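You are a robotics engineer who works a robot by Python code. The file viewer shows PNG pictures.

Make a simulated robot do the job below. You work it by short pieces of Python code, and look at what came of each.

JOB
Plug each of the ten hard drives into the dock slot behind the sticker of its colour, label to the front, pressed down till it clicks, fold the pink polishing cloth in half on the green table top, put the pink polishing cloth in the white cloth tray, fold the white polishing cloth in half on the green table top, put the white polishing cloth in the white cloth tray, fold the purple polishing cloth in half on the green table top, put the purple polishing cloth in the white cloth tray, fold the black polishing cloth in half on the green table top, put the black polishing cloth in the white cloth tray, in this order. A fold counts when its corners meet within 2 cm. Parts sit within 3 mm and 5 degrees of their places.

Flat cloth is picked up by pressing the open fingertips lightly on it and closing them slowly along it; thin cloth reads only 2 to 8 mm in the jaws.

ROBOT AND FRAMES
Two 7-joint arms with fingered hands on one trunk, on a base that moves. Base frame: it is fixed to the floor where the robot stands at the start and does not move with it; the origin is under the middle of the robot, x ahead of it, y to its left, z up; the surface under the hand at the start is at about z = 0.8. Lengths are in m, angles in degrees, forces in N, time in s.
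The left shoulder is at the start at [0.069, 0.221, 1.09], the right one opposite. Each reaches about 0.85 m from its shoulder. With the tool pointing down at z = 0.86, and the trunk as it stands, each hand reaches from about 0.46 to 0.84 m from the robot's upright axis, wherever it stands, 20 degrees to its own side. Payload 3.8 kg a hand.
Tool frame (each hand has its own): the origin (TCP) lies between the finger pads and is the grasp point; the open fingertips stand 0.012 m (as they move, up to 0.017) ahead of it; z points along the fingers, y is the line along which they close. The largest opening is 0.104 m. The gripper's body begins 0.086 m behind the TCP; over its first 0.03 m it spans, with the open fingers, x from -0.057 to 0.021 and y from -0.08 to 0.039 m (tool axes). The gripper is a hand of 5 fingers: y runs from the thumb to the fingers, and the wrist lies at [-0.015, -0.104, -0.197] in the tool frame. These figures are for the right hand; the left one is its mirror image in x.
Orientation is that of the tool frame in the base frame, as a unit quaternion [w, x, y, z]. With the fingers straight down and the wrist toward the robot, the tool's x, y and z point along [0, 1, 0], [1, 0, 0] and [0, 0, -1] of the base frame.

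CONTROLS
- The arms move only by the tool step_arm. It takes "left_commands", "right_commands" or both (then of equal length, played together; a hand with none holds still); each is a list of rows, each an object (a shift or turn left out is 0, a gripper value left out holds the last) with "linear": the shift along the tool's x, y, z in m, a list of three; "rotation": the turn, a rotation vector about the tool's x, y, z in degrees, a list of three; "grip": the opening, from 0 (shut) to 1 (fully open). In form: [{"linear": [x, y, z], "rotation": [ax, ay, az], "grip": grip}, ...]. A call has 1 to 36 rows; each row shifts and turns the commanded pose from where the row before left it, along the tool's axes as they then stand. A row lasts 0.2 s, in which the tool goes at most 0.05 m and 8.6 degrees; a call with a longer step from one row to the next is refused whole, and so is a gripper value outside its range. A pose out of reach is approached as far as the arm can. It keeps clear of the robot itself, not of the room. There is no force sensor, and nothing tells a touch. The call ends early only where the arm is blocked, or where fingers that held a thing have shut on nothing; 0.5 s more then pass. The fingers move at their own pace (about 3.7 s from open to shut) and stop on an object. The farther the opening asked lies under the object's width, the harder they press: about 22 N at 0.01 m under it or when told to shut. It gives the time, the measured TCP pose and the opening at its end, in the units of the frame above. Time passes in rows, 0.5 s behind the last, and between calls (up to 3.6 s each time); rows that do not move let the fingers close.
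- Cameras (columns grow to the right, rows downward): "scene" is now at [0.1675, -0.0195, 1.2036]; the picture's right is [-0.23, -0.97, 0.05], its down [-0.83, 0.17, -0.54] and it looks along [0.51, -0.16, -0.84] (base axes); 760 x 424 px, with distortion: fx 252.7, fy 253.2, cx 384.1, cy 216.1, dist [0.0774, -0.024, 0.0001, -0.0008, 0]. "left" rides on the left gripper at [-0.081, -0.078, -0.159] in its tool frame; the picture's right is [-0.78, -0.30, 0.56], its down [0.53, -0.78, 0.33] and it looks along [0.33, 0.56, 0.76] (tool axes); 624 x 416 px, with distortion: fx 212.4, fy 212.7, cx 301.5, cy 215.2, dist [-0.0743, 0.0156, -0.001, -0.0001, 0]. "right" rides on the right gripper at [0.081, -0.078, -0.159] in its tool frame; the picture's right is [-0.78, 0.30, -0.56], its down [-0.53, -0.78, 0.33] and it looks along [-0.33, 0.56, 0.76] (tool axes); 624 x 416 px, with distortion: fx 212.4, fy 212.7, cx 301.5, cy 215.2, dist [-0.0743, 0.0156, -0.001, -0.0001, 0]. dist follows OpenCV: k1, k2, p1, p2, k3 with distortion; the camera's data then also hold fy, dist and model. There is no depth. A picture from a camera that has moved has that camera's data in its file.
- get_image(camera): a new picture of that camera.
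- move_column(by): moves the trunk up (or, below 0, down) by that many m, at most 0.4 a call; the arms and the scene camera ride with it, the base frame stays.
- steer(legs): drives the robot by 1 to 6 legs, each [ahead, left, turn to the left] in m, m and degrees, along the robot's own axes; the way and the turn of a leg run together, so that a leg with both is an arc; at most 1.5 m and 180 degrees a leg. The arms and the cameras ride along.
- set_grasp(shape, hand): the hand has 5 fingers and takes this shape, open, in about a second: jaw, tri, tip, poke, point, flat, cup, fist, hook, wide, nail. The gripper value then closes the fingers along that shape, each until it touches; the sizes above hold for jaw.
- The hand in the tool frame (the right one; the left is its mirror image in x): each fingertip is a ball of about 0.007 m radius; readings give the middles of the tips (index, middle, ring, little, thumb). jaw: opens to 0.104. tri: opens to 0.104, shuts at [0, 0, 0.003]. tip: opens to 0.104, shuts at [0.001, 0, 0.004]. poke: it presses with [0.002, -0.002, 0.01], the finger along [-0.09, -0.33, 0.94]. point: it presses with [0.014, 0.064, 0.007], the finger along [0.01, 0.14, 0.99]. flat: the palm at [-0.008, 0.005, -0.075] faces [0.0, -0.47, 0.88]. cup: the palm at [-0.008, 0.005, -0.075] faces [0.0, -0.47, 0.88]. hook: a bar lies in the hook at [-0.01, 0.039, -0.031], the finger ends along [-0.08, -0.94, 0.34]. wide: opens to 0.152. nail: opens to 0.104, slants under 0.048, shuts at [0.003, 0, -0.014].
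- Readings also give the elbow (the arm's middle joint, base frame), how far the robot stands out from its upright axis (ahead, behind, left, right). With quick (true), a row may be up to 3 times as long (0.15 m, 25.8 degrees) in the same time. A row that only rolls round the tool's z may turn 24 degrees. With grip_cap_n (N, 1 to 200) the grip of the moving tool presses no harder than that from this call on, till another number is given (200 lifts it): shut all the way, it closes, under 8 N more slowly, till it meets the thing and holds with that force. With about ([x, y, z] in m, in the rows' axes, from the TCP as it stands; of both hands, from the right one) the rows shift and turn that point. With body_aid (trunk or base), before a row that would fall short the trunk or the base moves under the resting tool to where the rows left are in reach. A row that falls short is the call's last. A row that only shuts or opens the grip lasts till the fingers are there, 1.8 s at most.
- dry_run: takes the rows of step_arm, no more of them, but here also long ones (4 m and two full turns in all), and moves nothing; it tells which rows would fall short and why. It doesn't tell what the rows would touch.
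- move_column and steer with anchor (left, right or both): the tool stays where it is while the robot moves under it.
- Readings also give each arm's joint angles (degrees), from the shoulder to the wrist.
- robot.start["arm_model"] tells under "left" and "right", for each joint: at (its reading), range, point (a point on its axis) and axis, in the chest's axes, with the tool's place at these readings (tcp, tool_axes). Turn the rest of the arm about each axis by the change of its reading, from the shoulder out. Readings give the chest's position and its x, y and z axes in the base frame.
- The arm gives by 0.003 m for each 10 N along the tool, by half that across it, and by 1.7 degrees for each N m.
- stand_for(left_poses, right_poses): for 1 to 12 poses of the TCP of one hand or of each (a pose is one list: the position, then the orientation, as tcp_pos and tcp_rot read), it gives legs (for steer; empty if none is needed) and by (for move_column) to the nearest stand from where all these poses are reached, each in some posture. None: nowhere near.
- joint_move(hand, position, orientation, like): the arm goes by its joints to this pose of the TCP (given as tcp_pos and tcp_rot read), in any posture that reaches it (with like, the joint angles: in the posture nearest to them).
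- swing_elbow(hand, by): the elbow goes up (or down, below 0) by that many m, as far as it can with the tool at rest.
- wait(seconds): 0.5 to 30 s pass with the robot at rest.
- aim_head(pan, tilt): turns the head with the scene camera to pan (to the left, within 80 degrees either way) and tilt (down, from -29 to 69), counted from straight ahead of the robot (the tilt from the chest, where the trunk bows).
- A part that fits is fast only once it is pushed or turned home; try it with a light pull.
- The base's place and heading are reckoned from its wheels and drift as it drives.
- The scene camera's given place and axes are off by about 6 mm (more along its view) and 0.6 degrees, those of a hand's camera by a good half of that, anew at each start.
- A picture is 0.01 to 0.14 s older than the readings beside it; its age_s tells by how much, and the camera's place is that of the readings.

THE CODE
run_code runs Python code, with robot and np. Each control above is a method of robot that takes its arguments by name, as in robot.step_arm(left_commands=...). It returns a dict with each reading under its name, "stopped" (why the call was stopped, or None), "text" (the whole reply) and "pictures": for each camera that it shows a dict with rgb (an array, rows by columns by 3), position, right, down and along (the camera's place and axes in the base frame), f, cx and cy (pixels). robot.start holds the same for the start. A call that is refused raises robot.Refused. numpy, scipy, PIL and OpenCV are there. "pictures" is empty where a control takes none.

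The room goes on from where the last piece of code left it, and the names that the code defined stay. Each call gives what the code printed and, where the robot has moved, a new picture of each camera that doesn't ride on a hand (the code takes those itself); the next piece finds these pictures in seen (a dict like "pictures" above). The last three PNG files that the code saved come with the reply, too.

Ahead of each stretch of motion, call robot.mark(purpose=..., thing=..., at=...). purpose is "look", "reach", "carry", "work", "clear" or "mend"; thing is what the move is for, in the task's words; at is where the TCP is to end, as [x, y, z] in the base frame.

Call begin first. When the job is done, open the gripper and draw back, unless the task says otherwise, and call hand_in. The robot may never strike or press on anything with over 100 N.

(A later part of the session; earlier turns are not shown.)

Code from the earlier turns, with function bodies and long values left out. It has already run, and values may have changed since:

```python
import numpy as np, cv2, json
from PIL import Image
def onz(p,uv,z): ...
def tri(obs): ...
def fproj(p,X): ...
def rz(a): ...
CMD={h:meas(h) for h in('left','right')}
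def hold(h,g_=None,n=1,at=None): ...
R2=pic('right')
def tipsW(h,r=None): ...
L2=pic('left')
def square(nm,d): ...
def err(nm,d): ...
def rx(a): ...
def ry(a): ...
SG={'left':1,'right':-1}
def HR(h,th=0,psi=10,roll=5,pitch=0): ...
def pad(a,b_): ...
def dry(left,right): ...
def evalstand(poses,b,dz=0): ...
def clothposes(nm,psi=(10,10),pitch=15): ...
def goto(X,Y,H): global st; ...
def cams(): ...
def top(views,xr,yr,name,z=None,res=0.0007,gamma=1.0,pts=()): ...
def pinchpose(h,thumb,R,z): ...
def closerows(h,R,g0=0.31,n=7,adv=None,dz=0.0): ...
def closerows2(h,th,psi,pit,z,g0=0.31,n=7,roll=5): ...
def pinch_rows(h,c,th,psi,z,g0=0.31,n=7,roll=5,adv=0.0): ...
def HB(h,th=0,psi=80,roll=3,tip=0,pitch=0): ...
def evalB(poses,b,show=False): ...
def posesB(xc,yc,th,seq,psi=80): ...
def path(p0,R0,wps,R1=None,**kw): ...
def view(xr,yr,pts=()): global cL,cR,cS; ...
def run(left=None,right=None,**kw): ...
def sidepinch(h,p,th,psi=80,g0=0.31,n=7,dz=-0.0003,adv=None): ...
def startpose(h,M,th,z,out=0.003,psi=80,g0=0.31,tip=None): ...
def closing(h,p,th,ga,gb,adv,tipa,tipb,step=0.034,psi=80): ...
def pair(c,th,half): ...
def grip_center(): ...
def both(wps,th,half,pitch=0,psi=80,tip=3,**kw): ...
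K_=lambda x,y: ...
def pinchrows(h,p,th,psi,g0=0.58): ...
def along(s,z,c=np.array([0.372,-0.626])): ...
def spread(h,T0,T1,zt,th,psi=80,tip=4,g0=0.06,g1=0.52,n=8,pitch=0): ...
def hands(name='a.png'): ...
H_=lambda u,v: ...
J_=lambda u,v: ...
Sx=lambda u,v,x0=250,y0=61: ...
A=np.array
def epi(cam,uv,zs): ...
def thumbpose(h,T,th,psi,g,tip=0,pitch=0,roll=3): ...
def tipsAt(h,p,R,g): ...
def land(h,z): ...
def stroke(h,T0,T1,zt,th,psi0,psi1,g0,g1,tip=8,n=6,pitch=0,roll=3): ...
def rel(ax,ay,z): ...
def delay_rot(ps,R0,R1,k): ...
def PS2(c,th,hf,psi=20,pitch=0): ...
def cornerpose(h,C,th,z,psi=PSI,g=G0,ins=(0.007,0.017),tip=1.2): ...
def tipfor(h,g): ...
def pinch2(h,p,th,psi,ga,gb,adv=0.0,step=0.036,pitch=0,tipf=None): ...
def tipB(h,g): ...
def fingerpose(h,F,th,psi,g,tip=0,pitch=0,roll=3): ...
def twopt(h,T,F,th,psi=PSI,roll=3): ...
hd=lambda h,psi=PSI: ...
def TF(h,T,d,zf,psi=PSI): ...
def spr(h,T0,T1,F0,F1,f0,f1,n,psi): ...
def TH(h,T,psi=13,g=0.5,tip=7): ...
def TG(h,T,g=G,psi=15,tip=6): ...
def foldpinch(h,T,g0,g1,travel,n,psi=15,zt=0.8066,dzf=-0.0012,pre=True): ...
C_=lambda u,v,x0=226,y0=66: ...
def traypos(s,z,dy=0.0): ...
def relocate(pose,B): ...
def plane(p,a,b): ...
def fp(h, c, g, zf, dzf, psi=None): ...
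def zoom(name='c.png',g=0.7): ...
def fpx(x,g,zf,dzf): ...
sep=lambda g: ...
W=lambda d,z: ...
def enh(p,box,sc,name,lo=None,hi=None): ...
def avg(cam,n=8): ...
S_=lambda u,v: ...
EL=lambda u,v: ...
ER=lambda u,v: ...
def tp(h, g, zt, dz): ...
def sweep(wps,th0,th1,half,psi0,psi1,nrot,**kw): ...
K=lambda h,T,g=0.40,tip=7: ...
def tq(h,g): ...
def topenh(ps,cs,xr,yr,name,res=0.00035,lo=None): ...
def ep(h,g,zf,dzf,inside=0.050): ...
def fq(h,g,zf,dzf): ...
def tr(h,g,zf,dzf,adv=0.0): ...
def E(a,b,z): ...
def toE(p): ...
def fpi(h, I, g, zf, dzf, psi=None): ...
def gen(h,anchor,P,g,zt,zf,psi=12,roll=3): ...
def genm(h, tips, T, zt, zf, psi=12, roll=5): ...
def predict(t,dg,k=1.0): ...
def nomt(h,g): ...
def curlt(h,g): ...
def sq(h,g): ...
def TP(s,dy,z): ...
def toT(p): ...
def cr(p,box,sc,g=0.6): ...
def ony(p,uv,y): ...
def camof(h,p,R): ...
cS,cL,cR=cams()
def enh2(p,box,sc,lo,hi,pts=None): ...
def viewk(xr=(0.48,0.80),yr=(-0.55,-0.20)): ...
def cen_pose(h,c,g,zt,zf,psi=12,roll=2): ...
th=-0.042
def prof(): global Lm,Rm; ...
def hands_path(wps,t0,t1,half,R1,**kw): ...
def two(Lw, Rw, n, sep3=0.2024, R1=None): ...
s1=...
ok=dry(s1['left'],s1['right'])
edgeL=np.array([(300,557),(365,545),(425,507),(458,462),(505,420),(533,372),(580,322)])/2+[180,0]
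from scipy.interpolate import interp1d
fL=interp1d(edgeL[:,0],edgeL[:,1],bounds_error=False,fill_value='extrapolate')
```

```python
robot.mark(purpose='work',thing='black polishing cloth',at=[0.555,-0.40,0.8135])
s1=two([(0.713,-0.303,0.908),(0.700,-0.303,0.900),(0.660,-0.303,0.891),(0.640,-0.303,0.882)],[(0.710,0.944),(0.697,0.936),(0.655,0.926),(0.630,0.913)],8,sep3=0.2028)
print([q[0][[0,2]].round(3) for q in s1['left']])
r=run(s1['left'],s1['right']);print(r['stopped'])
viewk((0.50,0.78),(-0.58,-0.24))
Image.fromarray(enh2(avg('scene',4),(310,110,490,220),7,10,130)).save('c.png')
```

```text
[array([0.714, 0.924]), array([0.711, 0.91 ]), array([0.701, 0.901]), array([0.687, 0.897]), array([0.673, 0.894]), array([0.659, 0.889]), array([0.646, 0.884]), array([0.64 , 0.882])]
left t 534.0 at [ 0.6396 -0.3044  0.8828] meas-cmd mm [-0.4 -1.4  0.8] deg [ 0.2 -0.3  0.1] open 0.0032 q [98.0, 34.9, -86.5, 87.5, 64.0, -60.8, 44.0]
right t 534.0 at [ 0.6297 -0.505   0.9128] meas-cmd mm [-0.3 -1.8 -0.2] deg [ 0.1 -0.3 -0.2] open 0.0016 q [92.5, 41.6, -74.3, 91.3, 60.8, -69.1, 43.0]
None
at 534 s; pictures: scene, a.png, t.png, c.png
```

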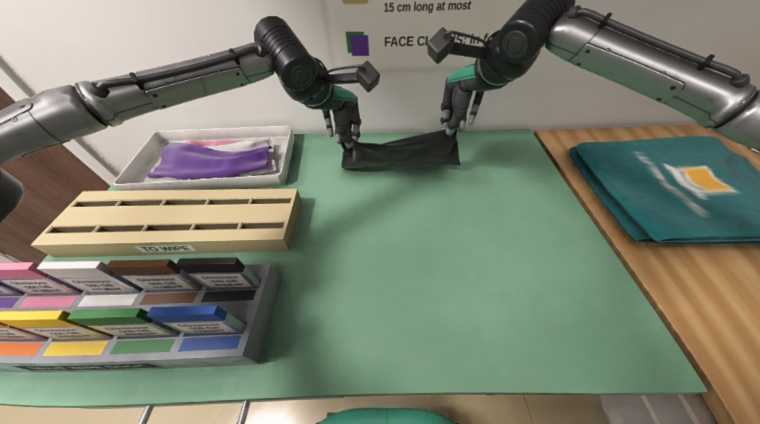

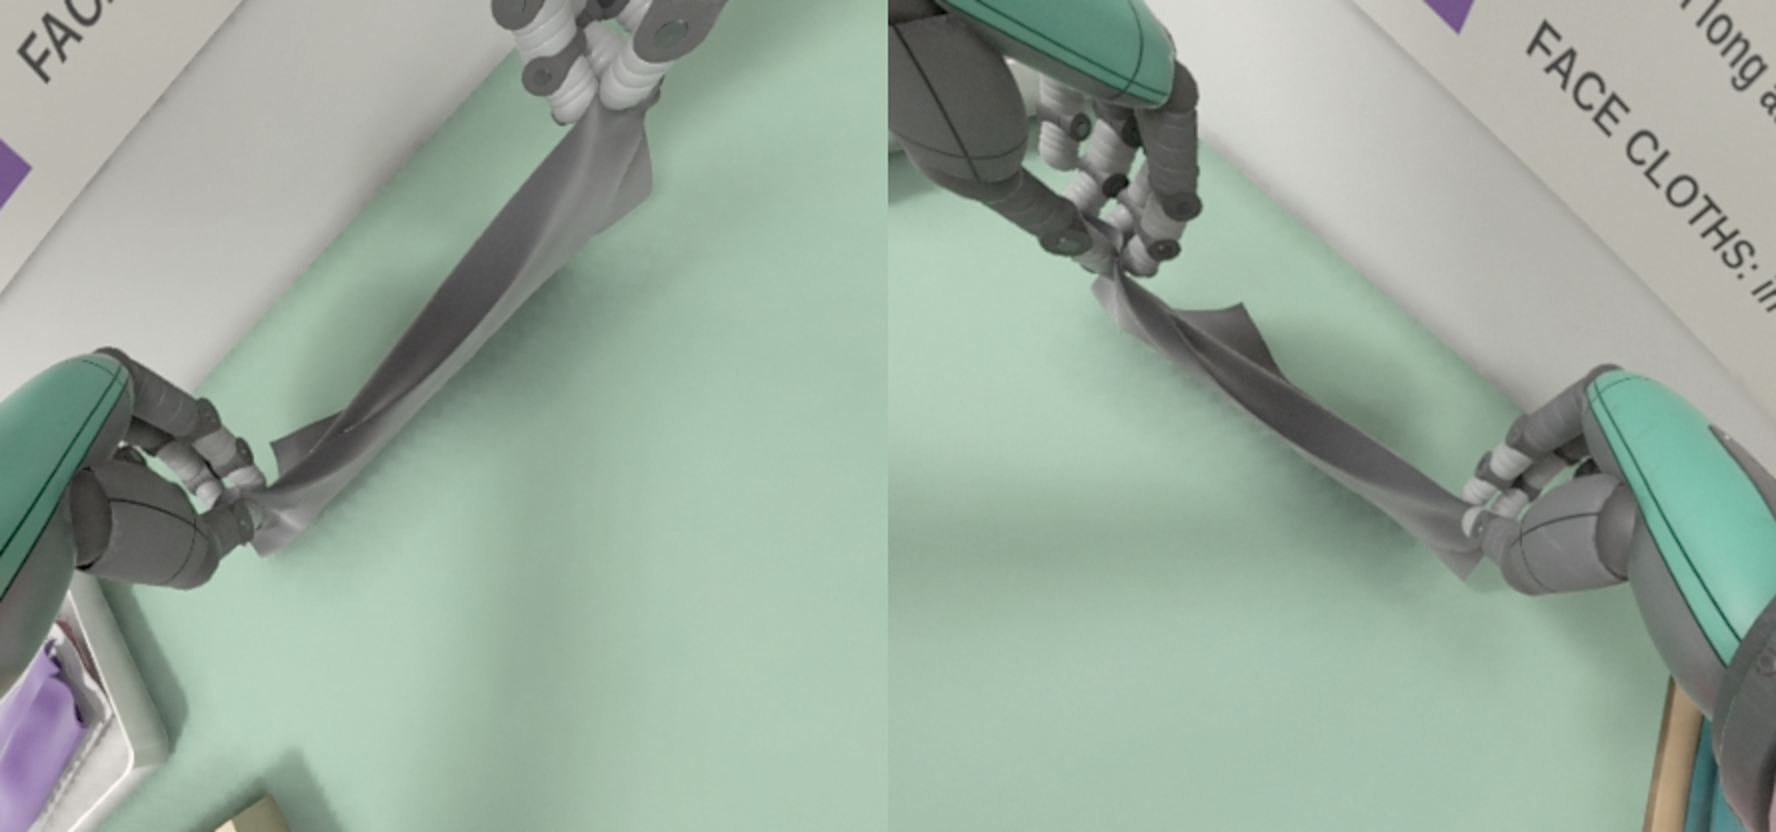

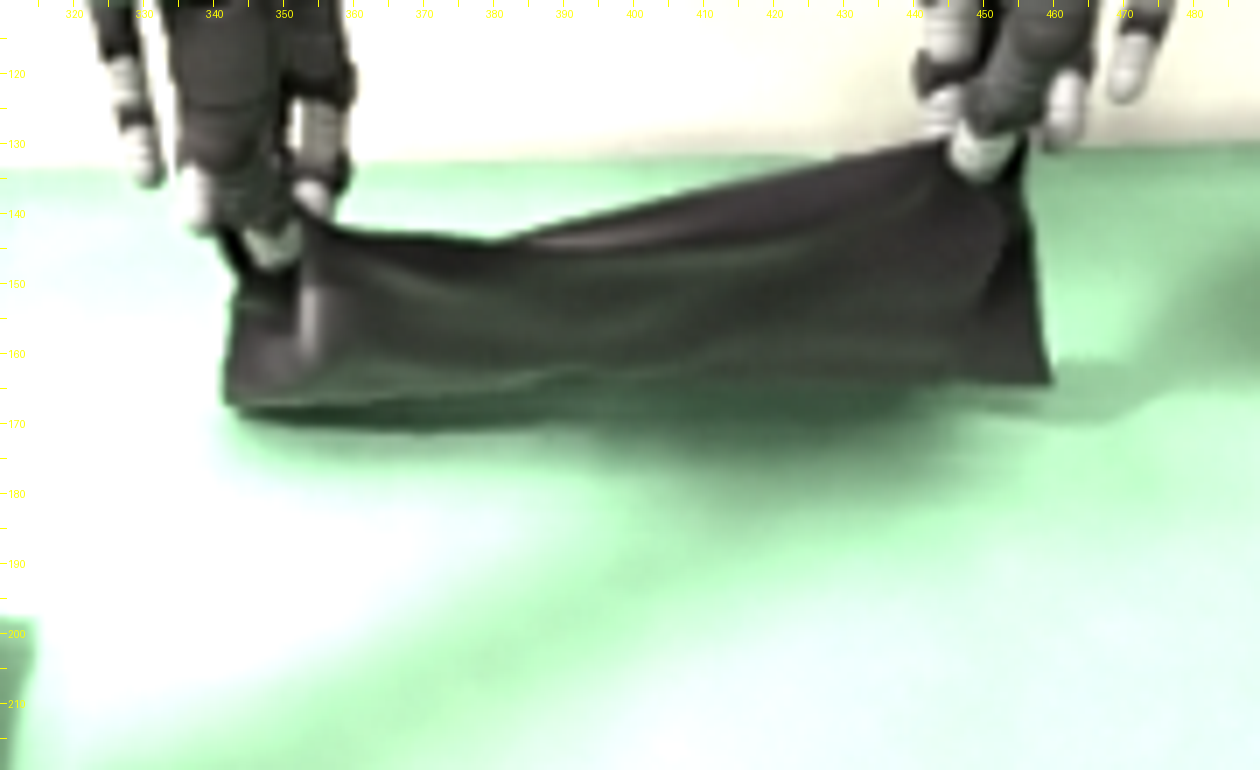

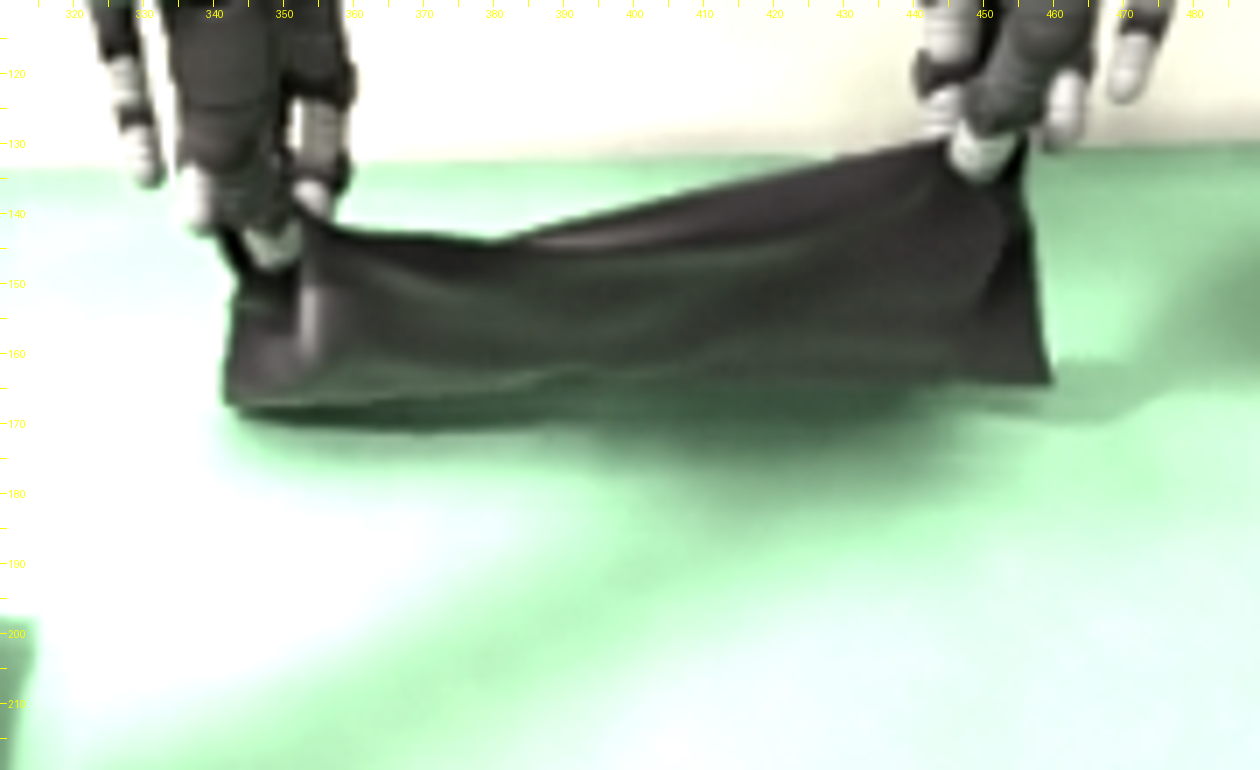

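```python
X,e=tri([(cS,(341.5,167)),(cL,(313,278)),(cR,(102,145))]);print('NL',X,e)
print('FL',tri([(cL,(315,221)),(cR,(177,152))]))
if X[0]>0.645:
    s1=two([(0.615,-0.303,0.870),(0.590,-0.303,0.846),(0.566,-0.303,0.8135)],[(0.600,0.893),(0.562,0.856),(0.530,0.8135)],9,sep3=0.2028)
    r=run(s1['left'],s1['right']);print(r['stopped'])
    viewk((0.48,0.76),(-0.58,-0.24))
```

```text
NL [ 0.64533692 -0.27431987  0.81497114] [array([ 0.4, -0.1]), array([-1.6,  0.6]), array([0.3, 1.3])]
FL (array([ 0.70989626, -0.32241895,  0.79732281]), [array([0.5, 0.3]), array([ 0.2, -0.5])])
left t 536.5 at [ 0.5656 -0.3043  0.8145] meas-cmd mm [-0.4 -1.3  1. ] deg [ 0.3  0.  -0.3] open 0.0031 q [92.2, 42.3, -91.2, 104.7, 52.1, -59.2, 57.7]
right t 536.5 at [ 0.5299 -0.5033  0.814 ] meas-cmd mm [-0.1 -0.7  0.5] deg [ 0.2  0.  -0.2] open 0.0016 q [81.1, 54.4, -79.9, 114.7, 47.0, -64.3, 59.0]
None
at 536 s; pictures: scene, c.png, b.png, a.png
```

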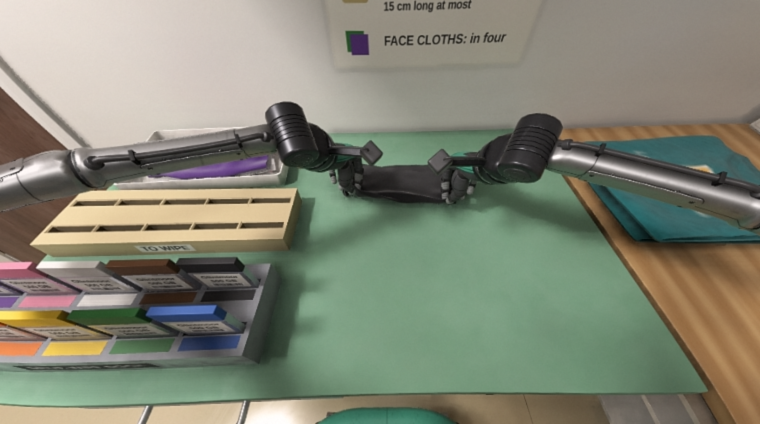

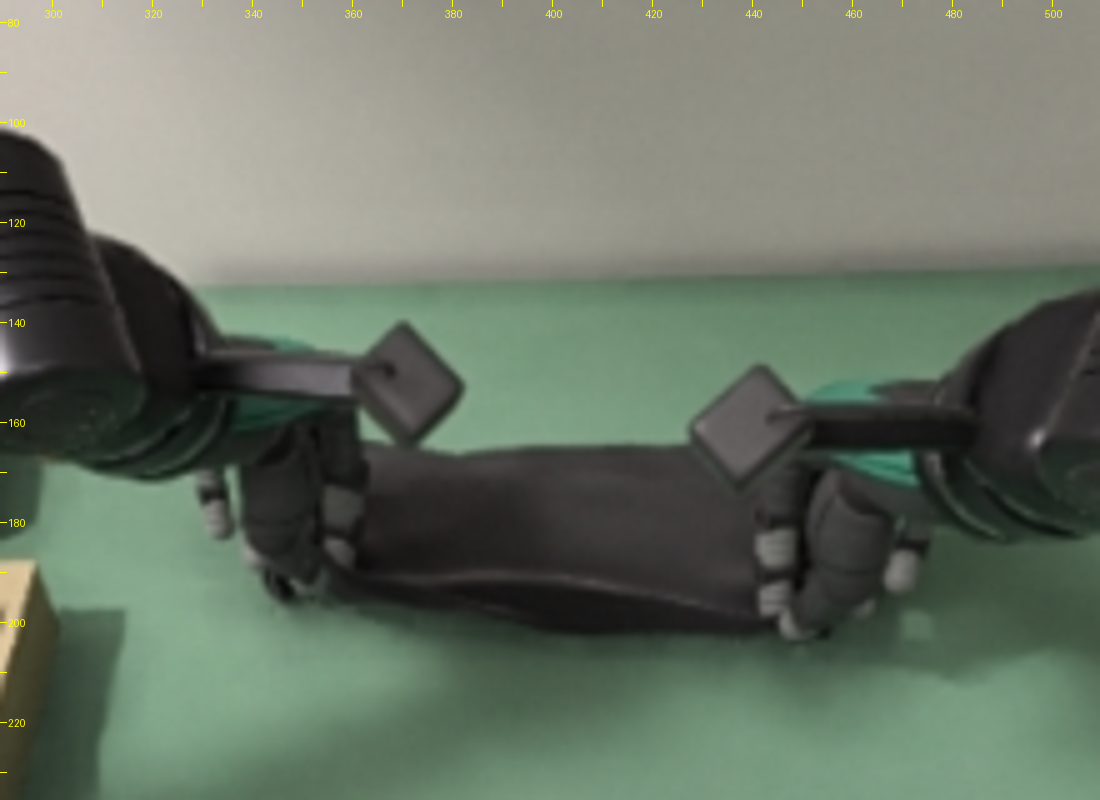

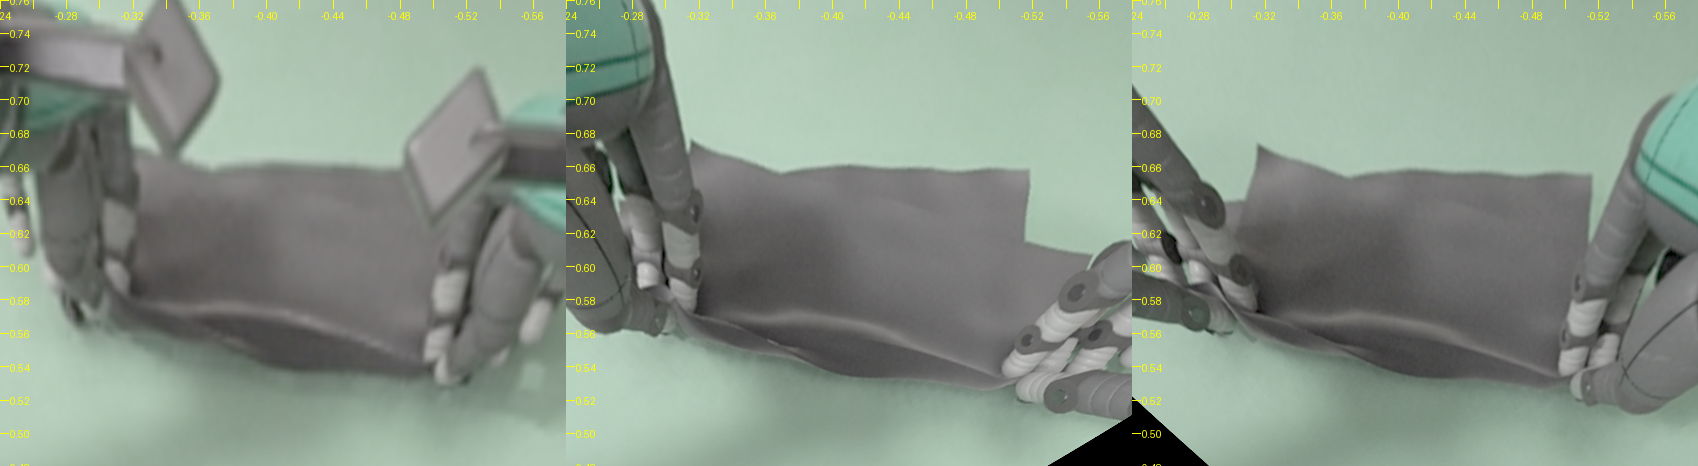

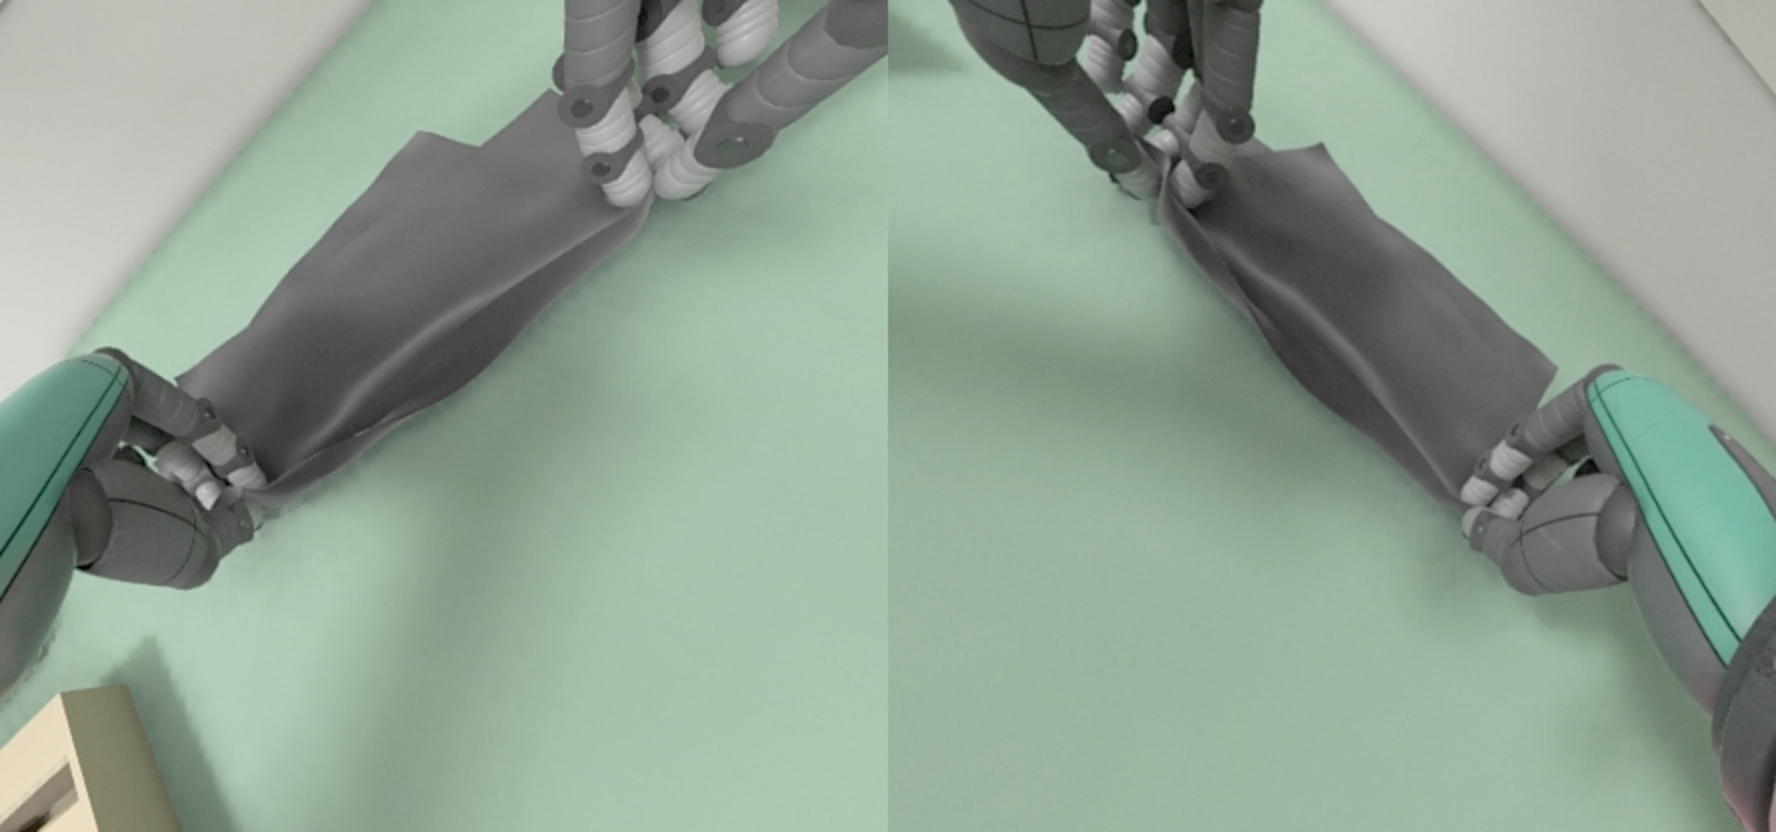

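```python
robot.mark(purpose='clear',thing='black polishing cloth',at=[0.59,-0.41,0.85])
g=0.36
rows={}
tgt={'left':A([0.605,-0.322,0.856]),'right':A([0.572,-0.497,0.856])}
for h in SG:
    p,R=CMD[h]
    rows[h]=[(p+A([0,0,0.001]),R,0.10),(p+A([0,0,0.002]),R,g),(p+A([0,0,0.005]),R)]
    rows[h]+=path(p+A([0,0,0.005]),R,[p+A([0,0,0.04]),tgt[h]],HB(h,np.radians(-10),12,tip=0,roll=2),n=5,rad=0.02)
# camera clearance
for i in (0,-1):
    cl=rows['left'][i][0]+rows['left'][i][1]@A([-0.081,-0.078,-0.159]);cr_=rows['right'][i][0]+rows['right'][i][1]@A([0.081,-0.078,-0.159]);print(cl.round(3),cr_.round(3),np.linalg.norm(cl-cr_).round(3))
P=pair((0.6,0,0.85),0,0.093);print('ref',np.linalg.norm((P['left']+HB('left',0,12)@A([-0.081,-0.078,-0.159]))-(P['right']+HB('right',0,12)@A([0.081,-0.078,-0.159]))))
```

```text
[ 0.469 -0.348  0.978] [ 0.445 -0.439  0.978] 0.094
[ 0.504 -0.363  1.018] [ 0.491 -0.424  1.018] 0.063
ref 0.07647062447985387
at 536 s; pictures: none, as the robot has not moved
```

```python
tq=np.radians(-12)
tgt={'left':A([0.611,-0.329,0.856]),'right':A([0.577,-0.493,0.856])}
rows={}
for h in SG:
    p,R=CMD[h]
    rows[h]=[(p+A([0,0,0.001]),R,0.10),(p+A([0,0,0.002]),R,g),(p+A([0,0,0.005]),R)]
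    rows[h]+=path(p+A([0,0,0.005]),R,[p+A([0,0,0.04]),tgt[h]],HB(h,tq,25,tip=0,roll=2),n=5,rad=0.02)
for i in range(len(rows['left'])):
    cl=rows['left'][i][0]+rows['left'][i][1]@A([-0.081,-0.078,-0.159]);cr_=rows['right'][i][0]+rows['right'][i][1]@A([0.081,-0.078,-0.159]);print(np.linalg.norm(cl-cr_).round(3),end=' ')
if dry(rows['left'],rows['right']):
    r=run(rows['left'][:2]+hold('left',None,2,at=rows['left'][1][:2])+rows['left'][2:],rows['right'][:2]+hold('right',None,2,at=rows['right'][1][:2])+rows['right'][2:]);print(r['stopped'])
    viewk((0.48,0.76),(-0.58,-0.24))
```

```text
0.094 0.094 0.094 0.101 0.107 0.098 0.093 0.097 every row is in reach
left t 539.0 at [ 0.6112 -0.3306  0.857 ] meas-cmd mm [ 0.2 -1.6  1. ] deg [ 0.4 -0.3 -0.1] open 0.0395 q [96.6, 35.3, -88.4, 89.0, 72.8, -53.3, 24.3]
right t 539.0 at [ 0.5768 -0.4941  0.8558] meas-cmd mm [-0.2 -1.1 -0.2] deg [ 0.1 -0.1 -0.3] open 0.0367 q [87.5, 48.5, -78.4, 104.0, 57.3, -63.4, 44.6]
None
at 539 s; pictures: scene, c.png, b.png, a.png
```

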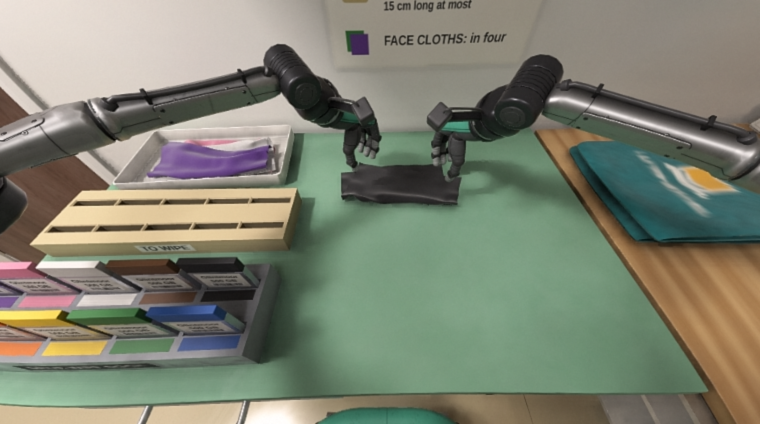

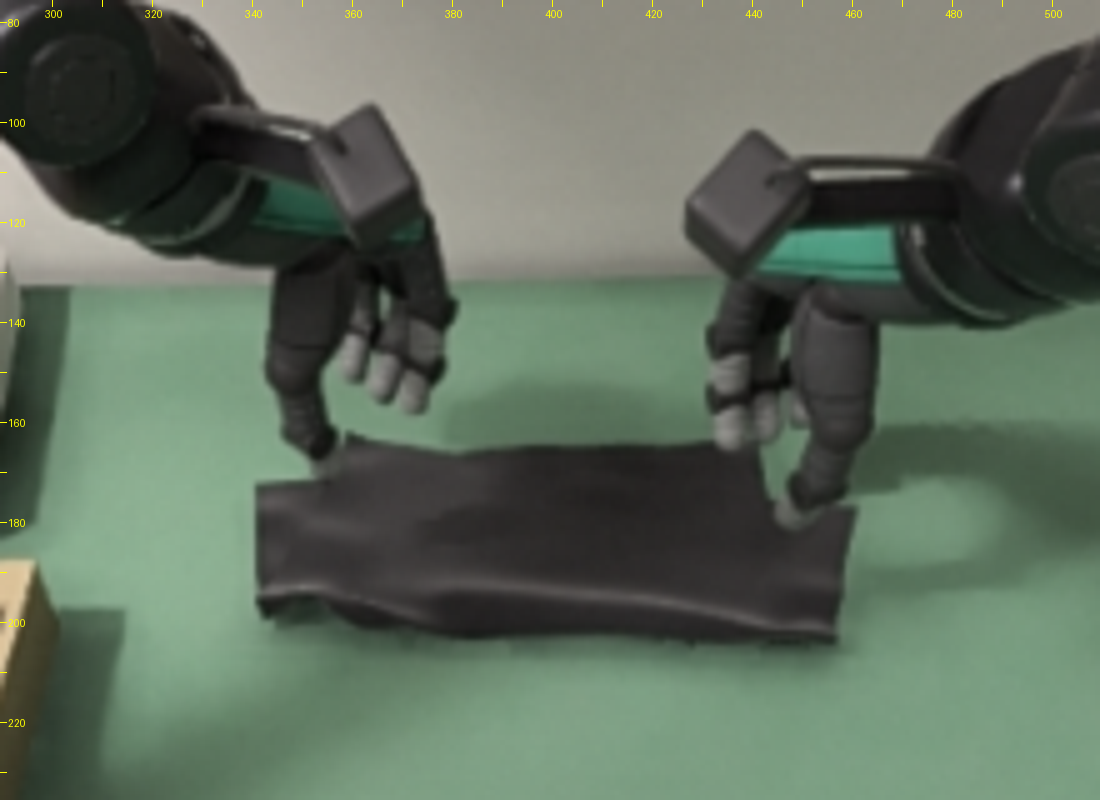

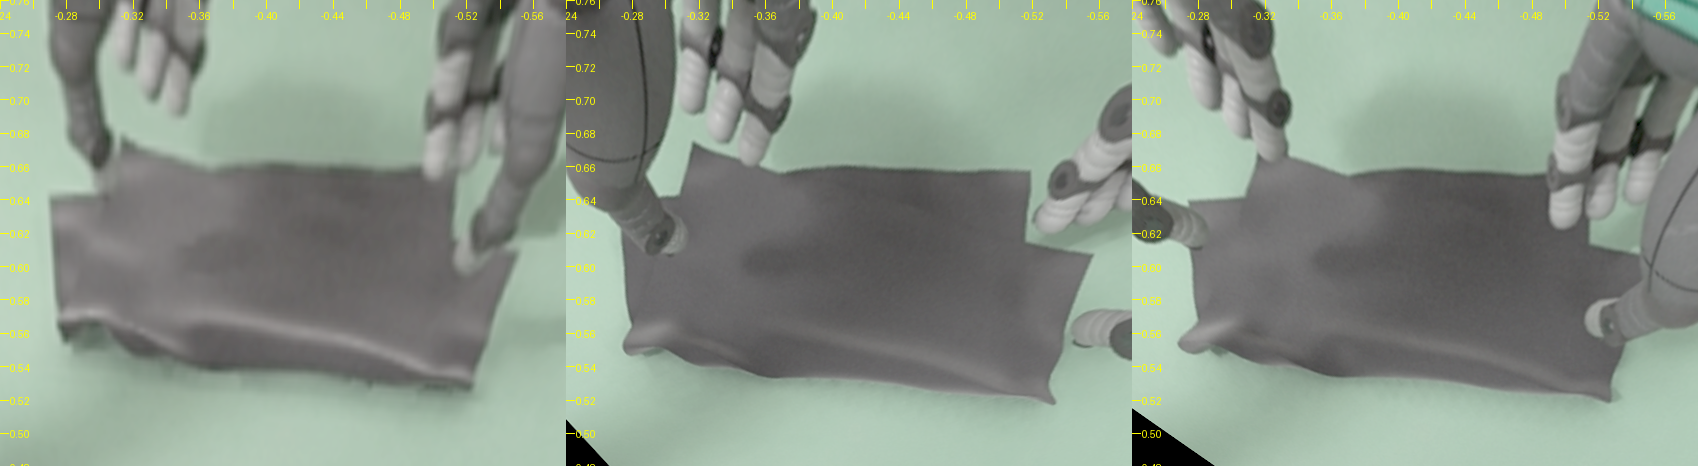

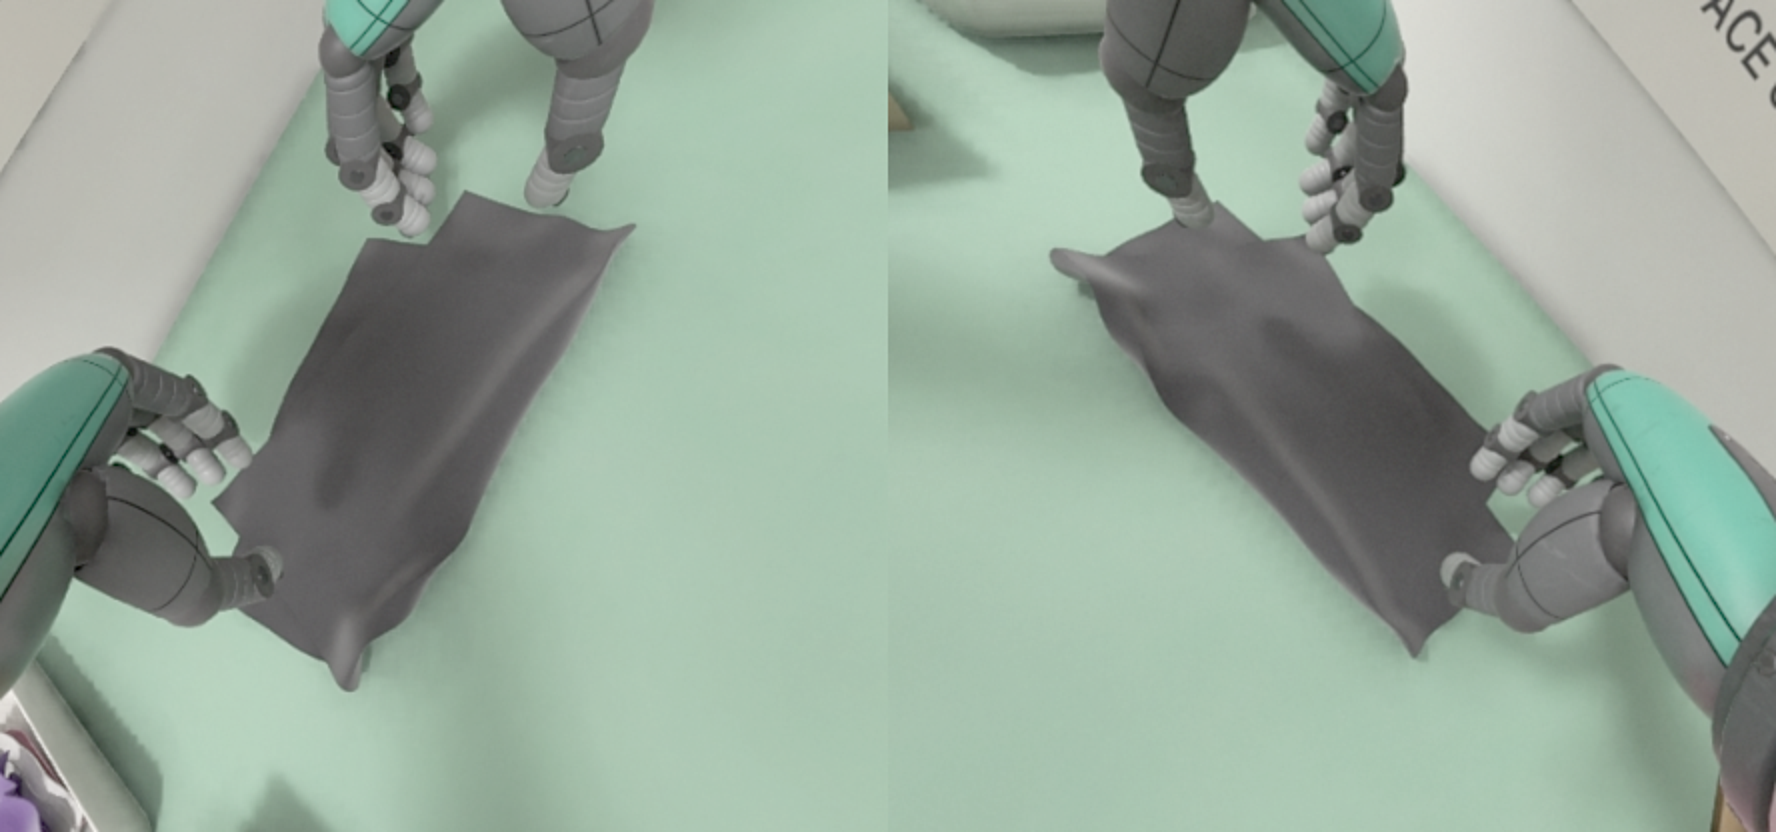

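```python
NL=A([0.641,-0.274]);NR=A([0.656,-0.518]);FL=A([0.674,-0.316]);FR=A([0.607,-0.556])
def rigid(FL,FR,NL,NR):
    a=np.arctan2(*(NR-NL)[::-1])-np.arctan2(*(FR-FL)[::-1]);Rm_=rz(a)[:2,:2]
    piv=np.linalg.solve(np.eye(2)-Rm_,(NL+NR)/2-Rm_@((FL+FR)/2));return a,piv
ang,piv=rigid(FL,FR,NL,NR);print(np.degrees(ang),piv)
C0={'left':A([0.618,-0.332]),'right':A([0.578,-0.492])}
def palm(h,f,zt=0.8052,zf=0.8042,dz=0):
    global th
    t_=th;th=tq+ang*f
    c=piv+rz(ang*f)[:2,:2]@(C0[h]-piv)
    p,R,_=cen_pose(h,c,g,zt+dz,zf+dz,psi=25,roll=2);th=t_;return (p,R)
for h in SG:
    for f in (0,1):
        p,R=palm(h,f);print(h,f,(nomt(h,g)@R.T+p)[[0,1,4]].round(3).tolist())
rows={h:[palm(h,0,dz=0.03),palm(h,0,dz=0.012),palm(h,0,dz=0.003),palm(h,0),palm(h,0)]+[palm(h,f) for f in (0.06,0.16,0.28,0.40,0.5)] for h in SG}
if dry(rows['left']+[palm('left',1.1)],rows['right']+[palm('right',1.1)]):
    robot.mark(purpose='work',thing='black polishing cloth',at=list((palm('left',1)[0]+palm('right',1)[0])/2))
    r=run(rows['left'],rows['right']);print(r['stopped'])
    for h in SG:print(tipsW(h).round(4))
    viewk((0.48,0.76),(-0.58,-0.24))
```

```text
19.115815980461765 [ 0.5257223  -0.39224446]
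left 0 [[0.635, -0.352, 0.805], [0.645, -0.339, 0.805], [0.597, -0.316, 0.805]]
left 1 [[0.616, -0.319, 0.805], [0.621, -0.303, 0.805], [0.568, -0.297, 0.805]]
right 0 [[0.601, -0.48, 0.805], [0.605, -0.496, 0.804], [0.552, -0.498, 0.805]]
right 1 [[0.626, -0.451, 0.805], [0.635, -0.464, 0.804], [0.585, -0.483, 0.805]]
every row is in reach
left t 541.5 at [ 0.6065 -0.3193  0.8104] meas-cmd mm [-0.2 -1.8  2.2] deg [ 0.2 -0.2  0. ] open 0.0341 q [92.3, 36.8, -91.1, 92.2, 59.8, -51.5, 40.8]
right t 541.5 at [ 0.5942 -0.4842  0.81  ] meas-cmd mm [ 0.4 -2.3  1.8] deg [-0.  -0.2 -0.3] open 0.0366 q [83.4, 44.9, -79.7, 95.7, 60.1, -54.2, 31.0]
None
[[ 0.6243 -0.3358  0.8063]
 [ 0.6337 -0.3215  0.8071]
 [ 0.6355 -0.3035  0.8099]
 [ 0.6446 -0.2923  0.8218]
 [ 0.5874 -0.3112  0.8078]]
[[ 0.6151 -0.4694  0.8054]
 [ 0.622  -0.4842  0.8059]
 [ 0.628  -0.4989  0.8092]
 [ 0.6363 -0.512   0.821 ]
 [ 0.5707 -0.494   0.807 ]]
at 542 s; pictures: scene, c.png, b.png, a.png
```

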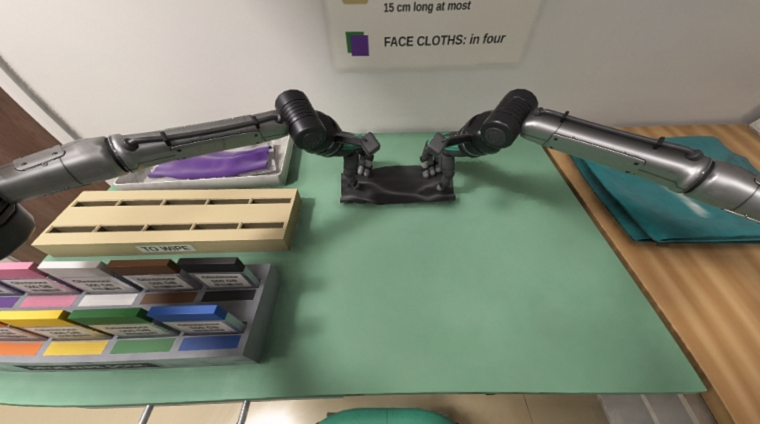

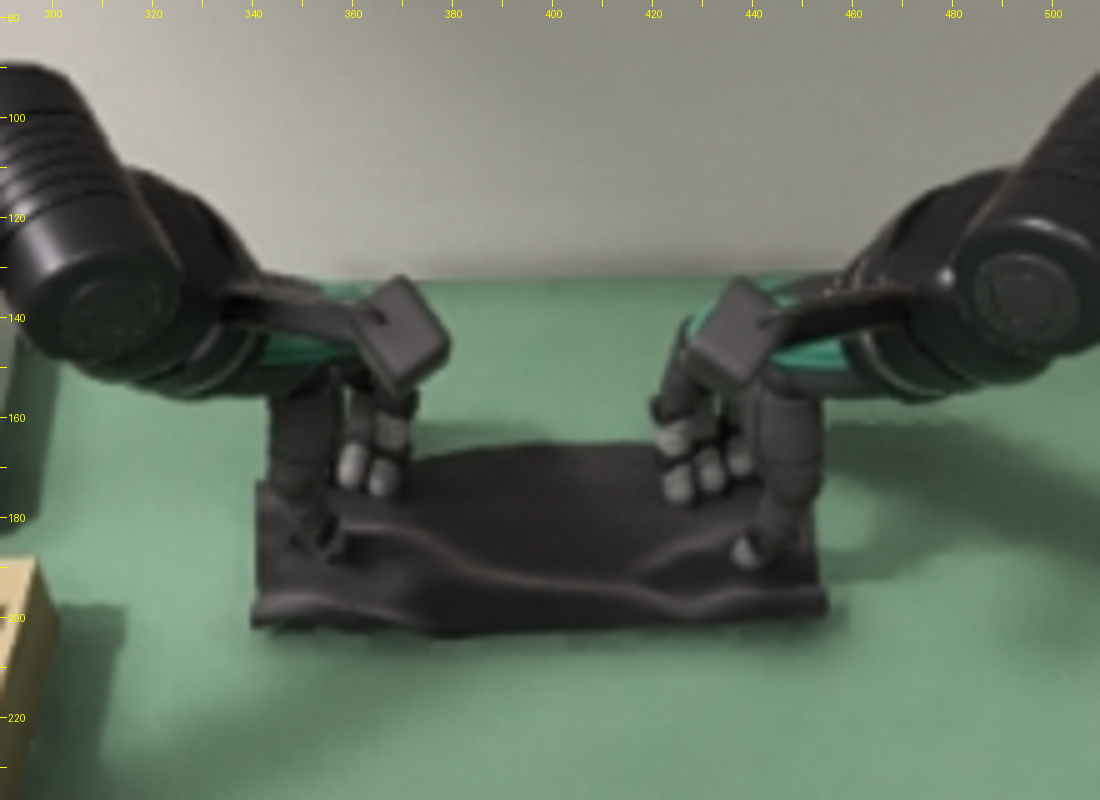

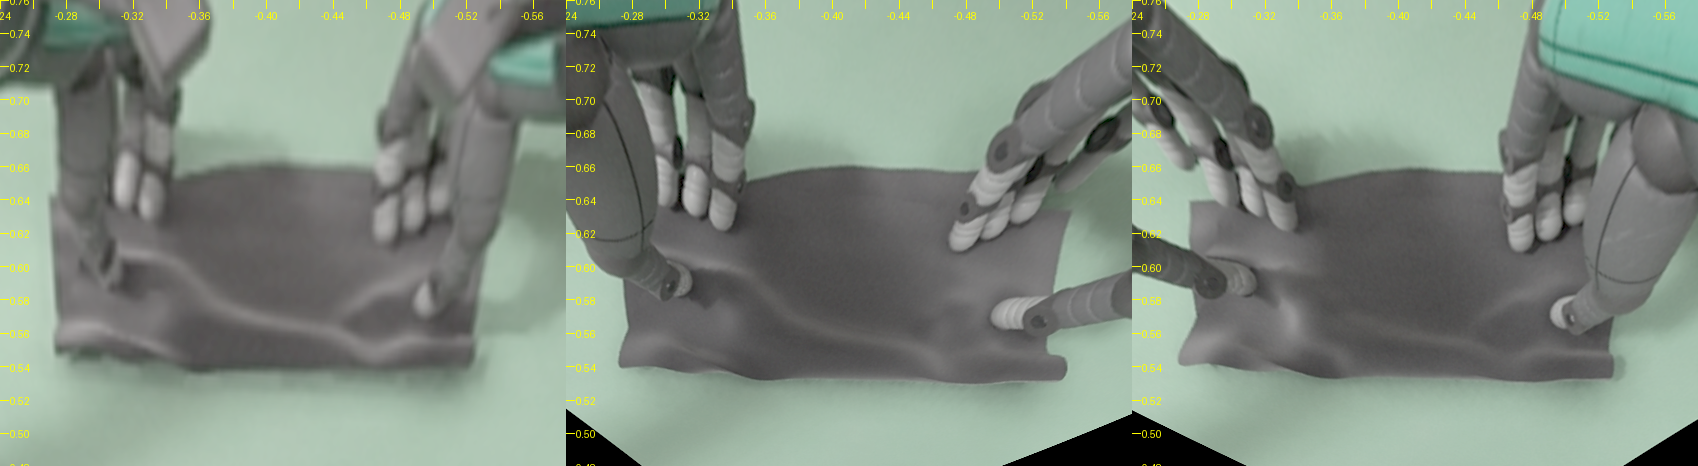

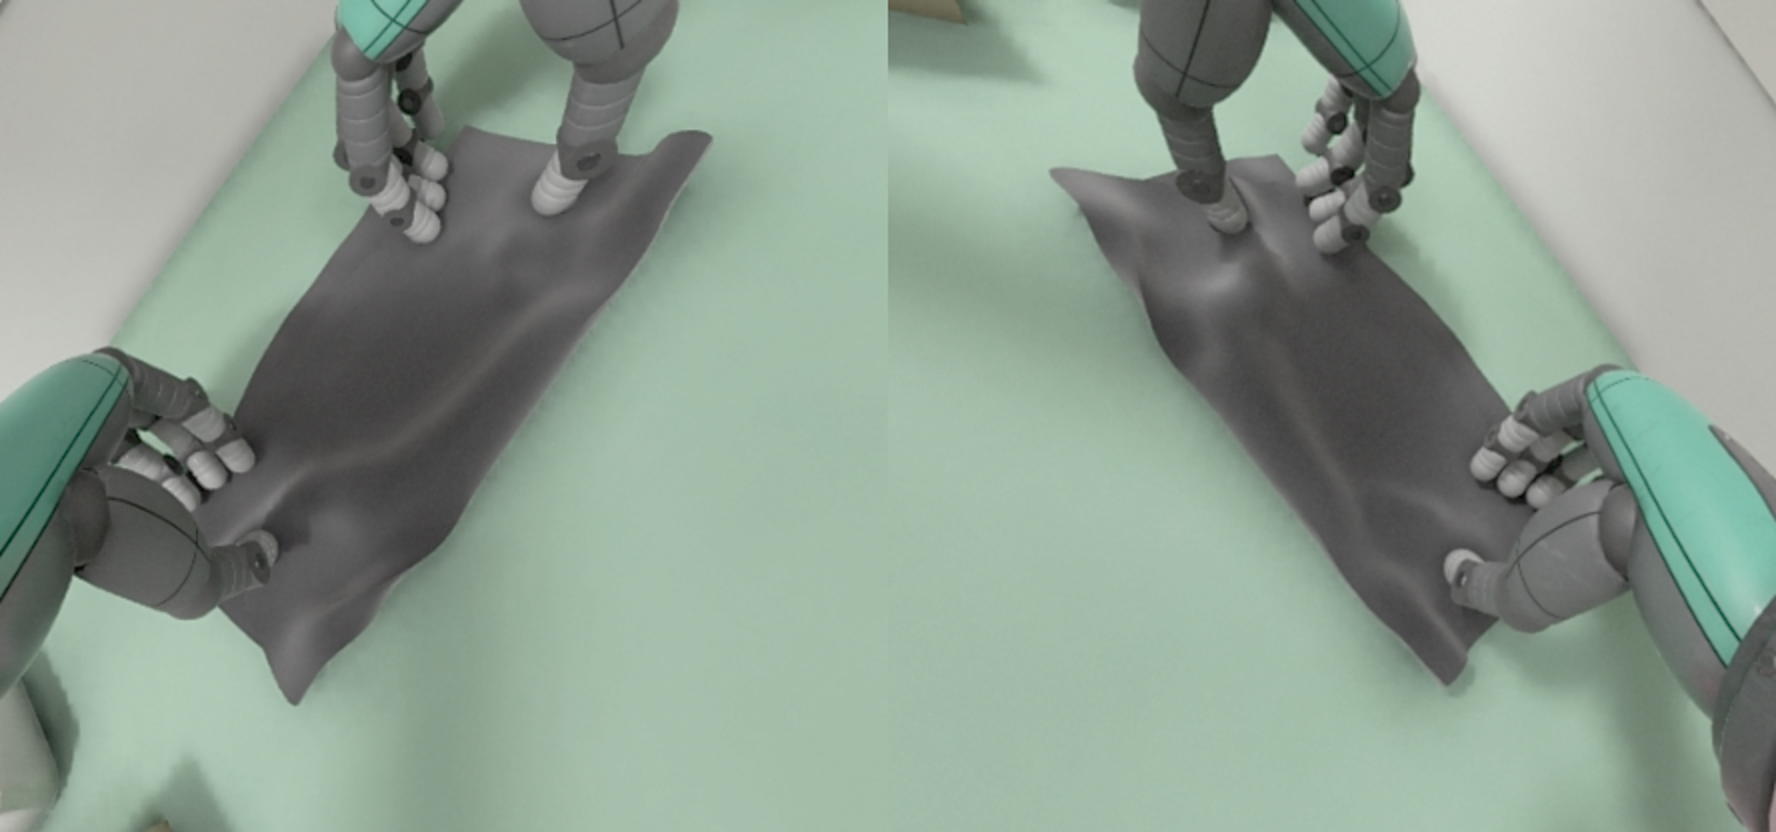

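```python
rows={'left':[],'right':[]}
fs=(0.6,0.73,0.86,0.98,1.07,1.10)
for i,f in enumerate(fs):
    rows['right'].append(palm('right',f))
    p,R=palm('left',f);k=min(1,(i+1)/3);rows['left'].append((p-R[:,1]*0.0026*k,R,0.41) if i==1 else (p-R[:,1]*0.0026*k,R))
for h in SG:
    p,R=rows[h][-1][:2]
    rows[h]+=[(p+A([0,0,0.006]),R),(p+A([0,0,0.02]),R),(p+A([-0.006,0,0.04]),R)]
r=run(rows['left'],rows['right']);print(r['stopped'])
viewk((0.48,0.76),(-0.58,-0.24))
```

```text
left t 544.3 at [ 0.5811 -0.3039  0.8492] meas-cmd mm [-0.6 -1.7  1. ] deg [ 0.2 -0.1 -0.1] open 0.0426 q [95.4, 40.9, -89.7, 103.1, 54.3, -62.7, 57.6]
right t 544.3 at [ 0.6044 -0.4679  0.8487] meas-cmd mm [ 0.1 -1.3  0.5] deg [ 0.1 -0.  -0.3] open 0.0369 q [87.7, 42.0, -78.2, 90.4, 73.6, -55.2, 13.1]
None
at 544 s; pictures: scene, c.png, b.png, a.png
```

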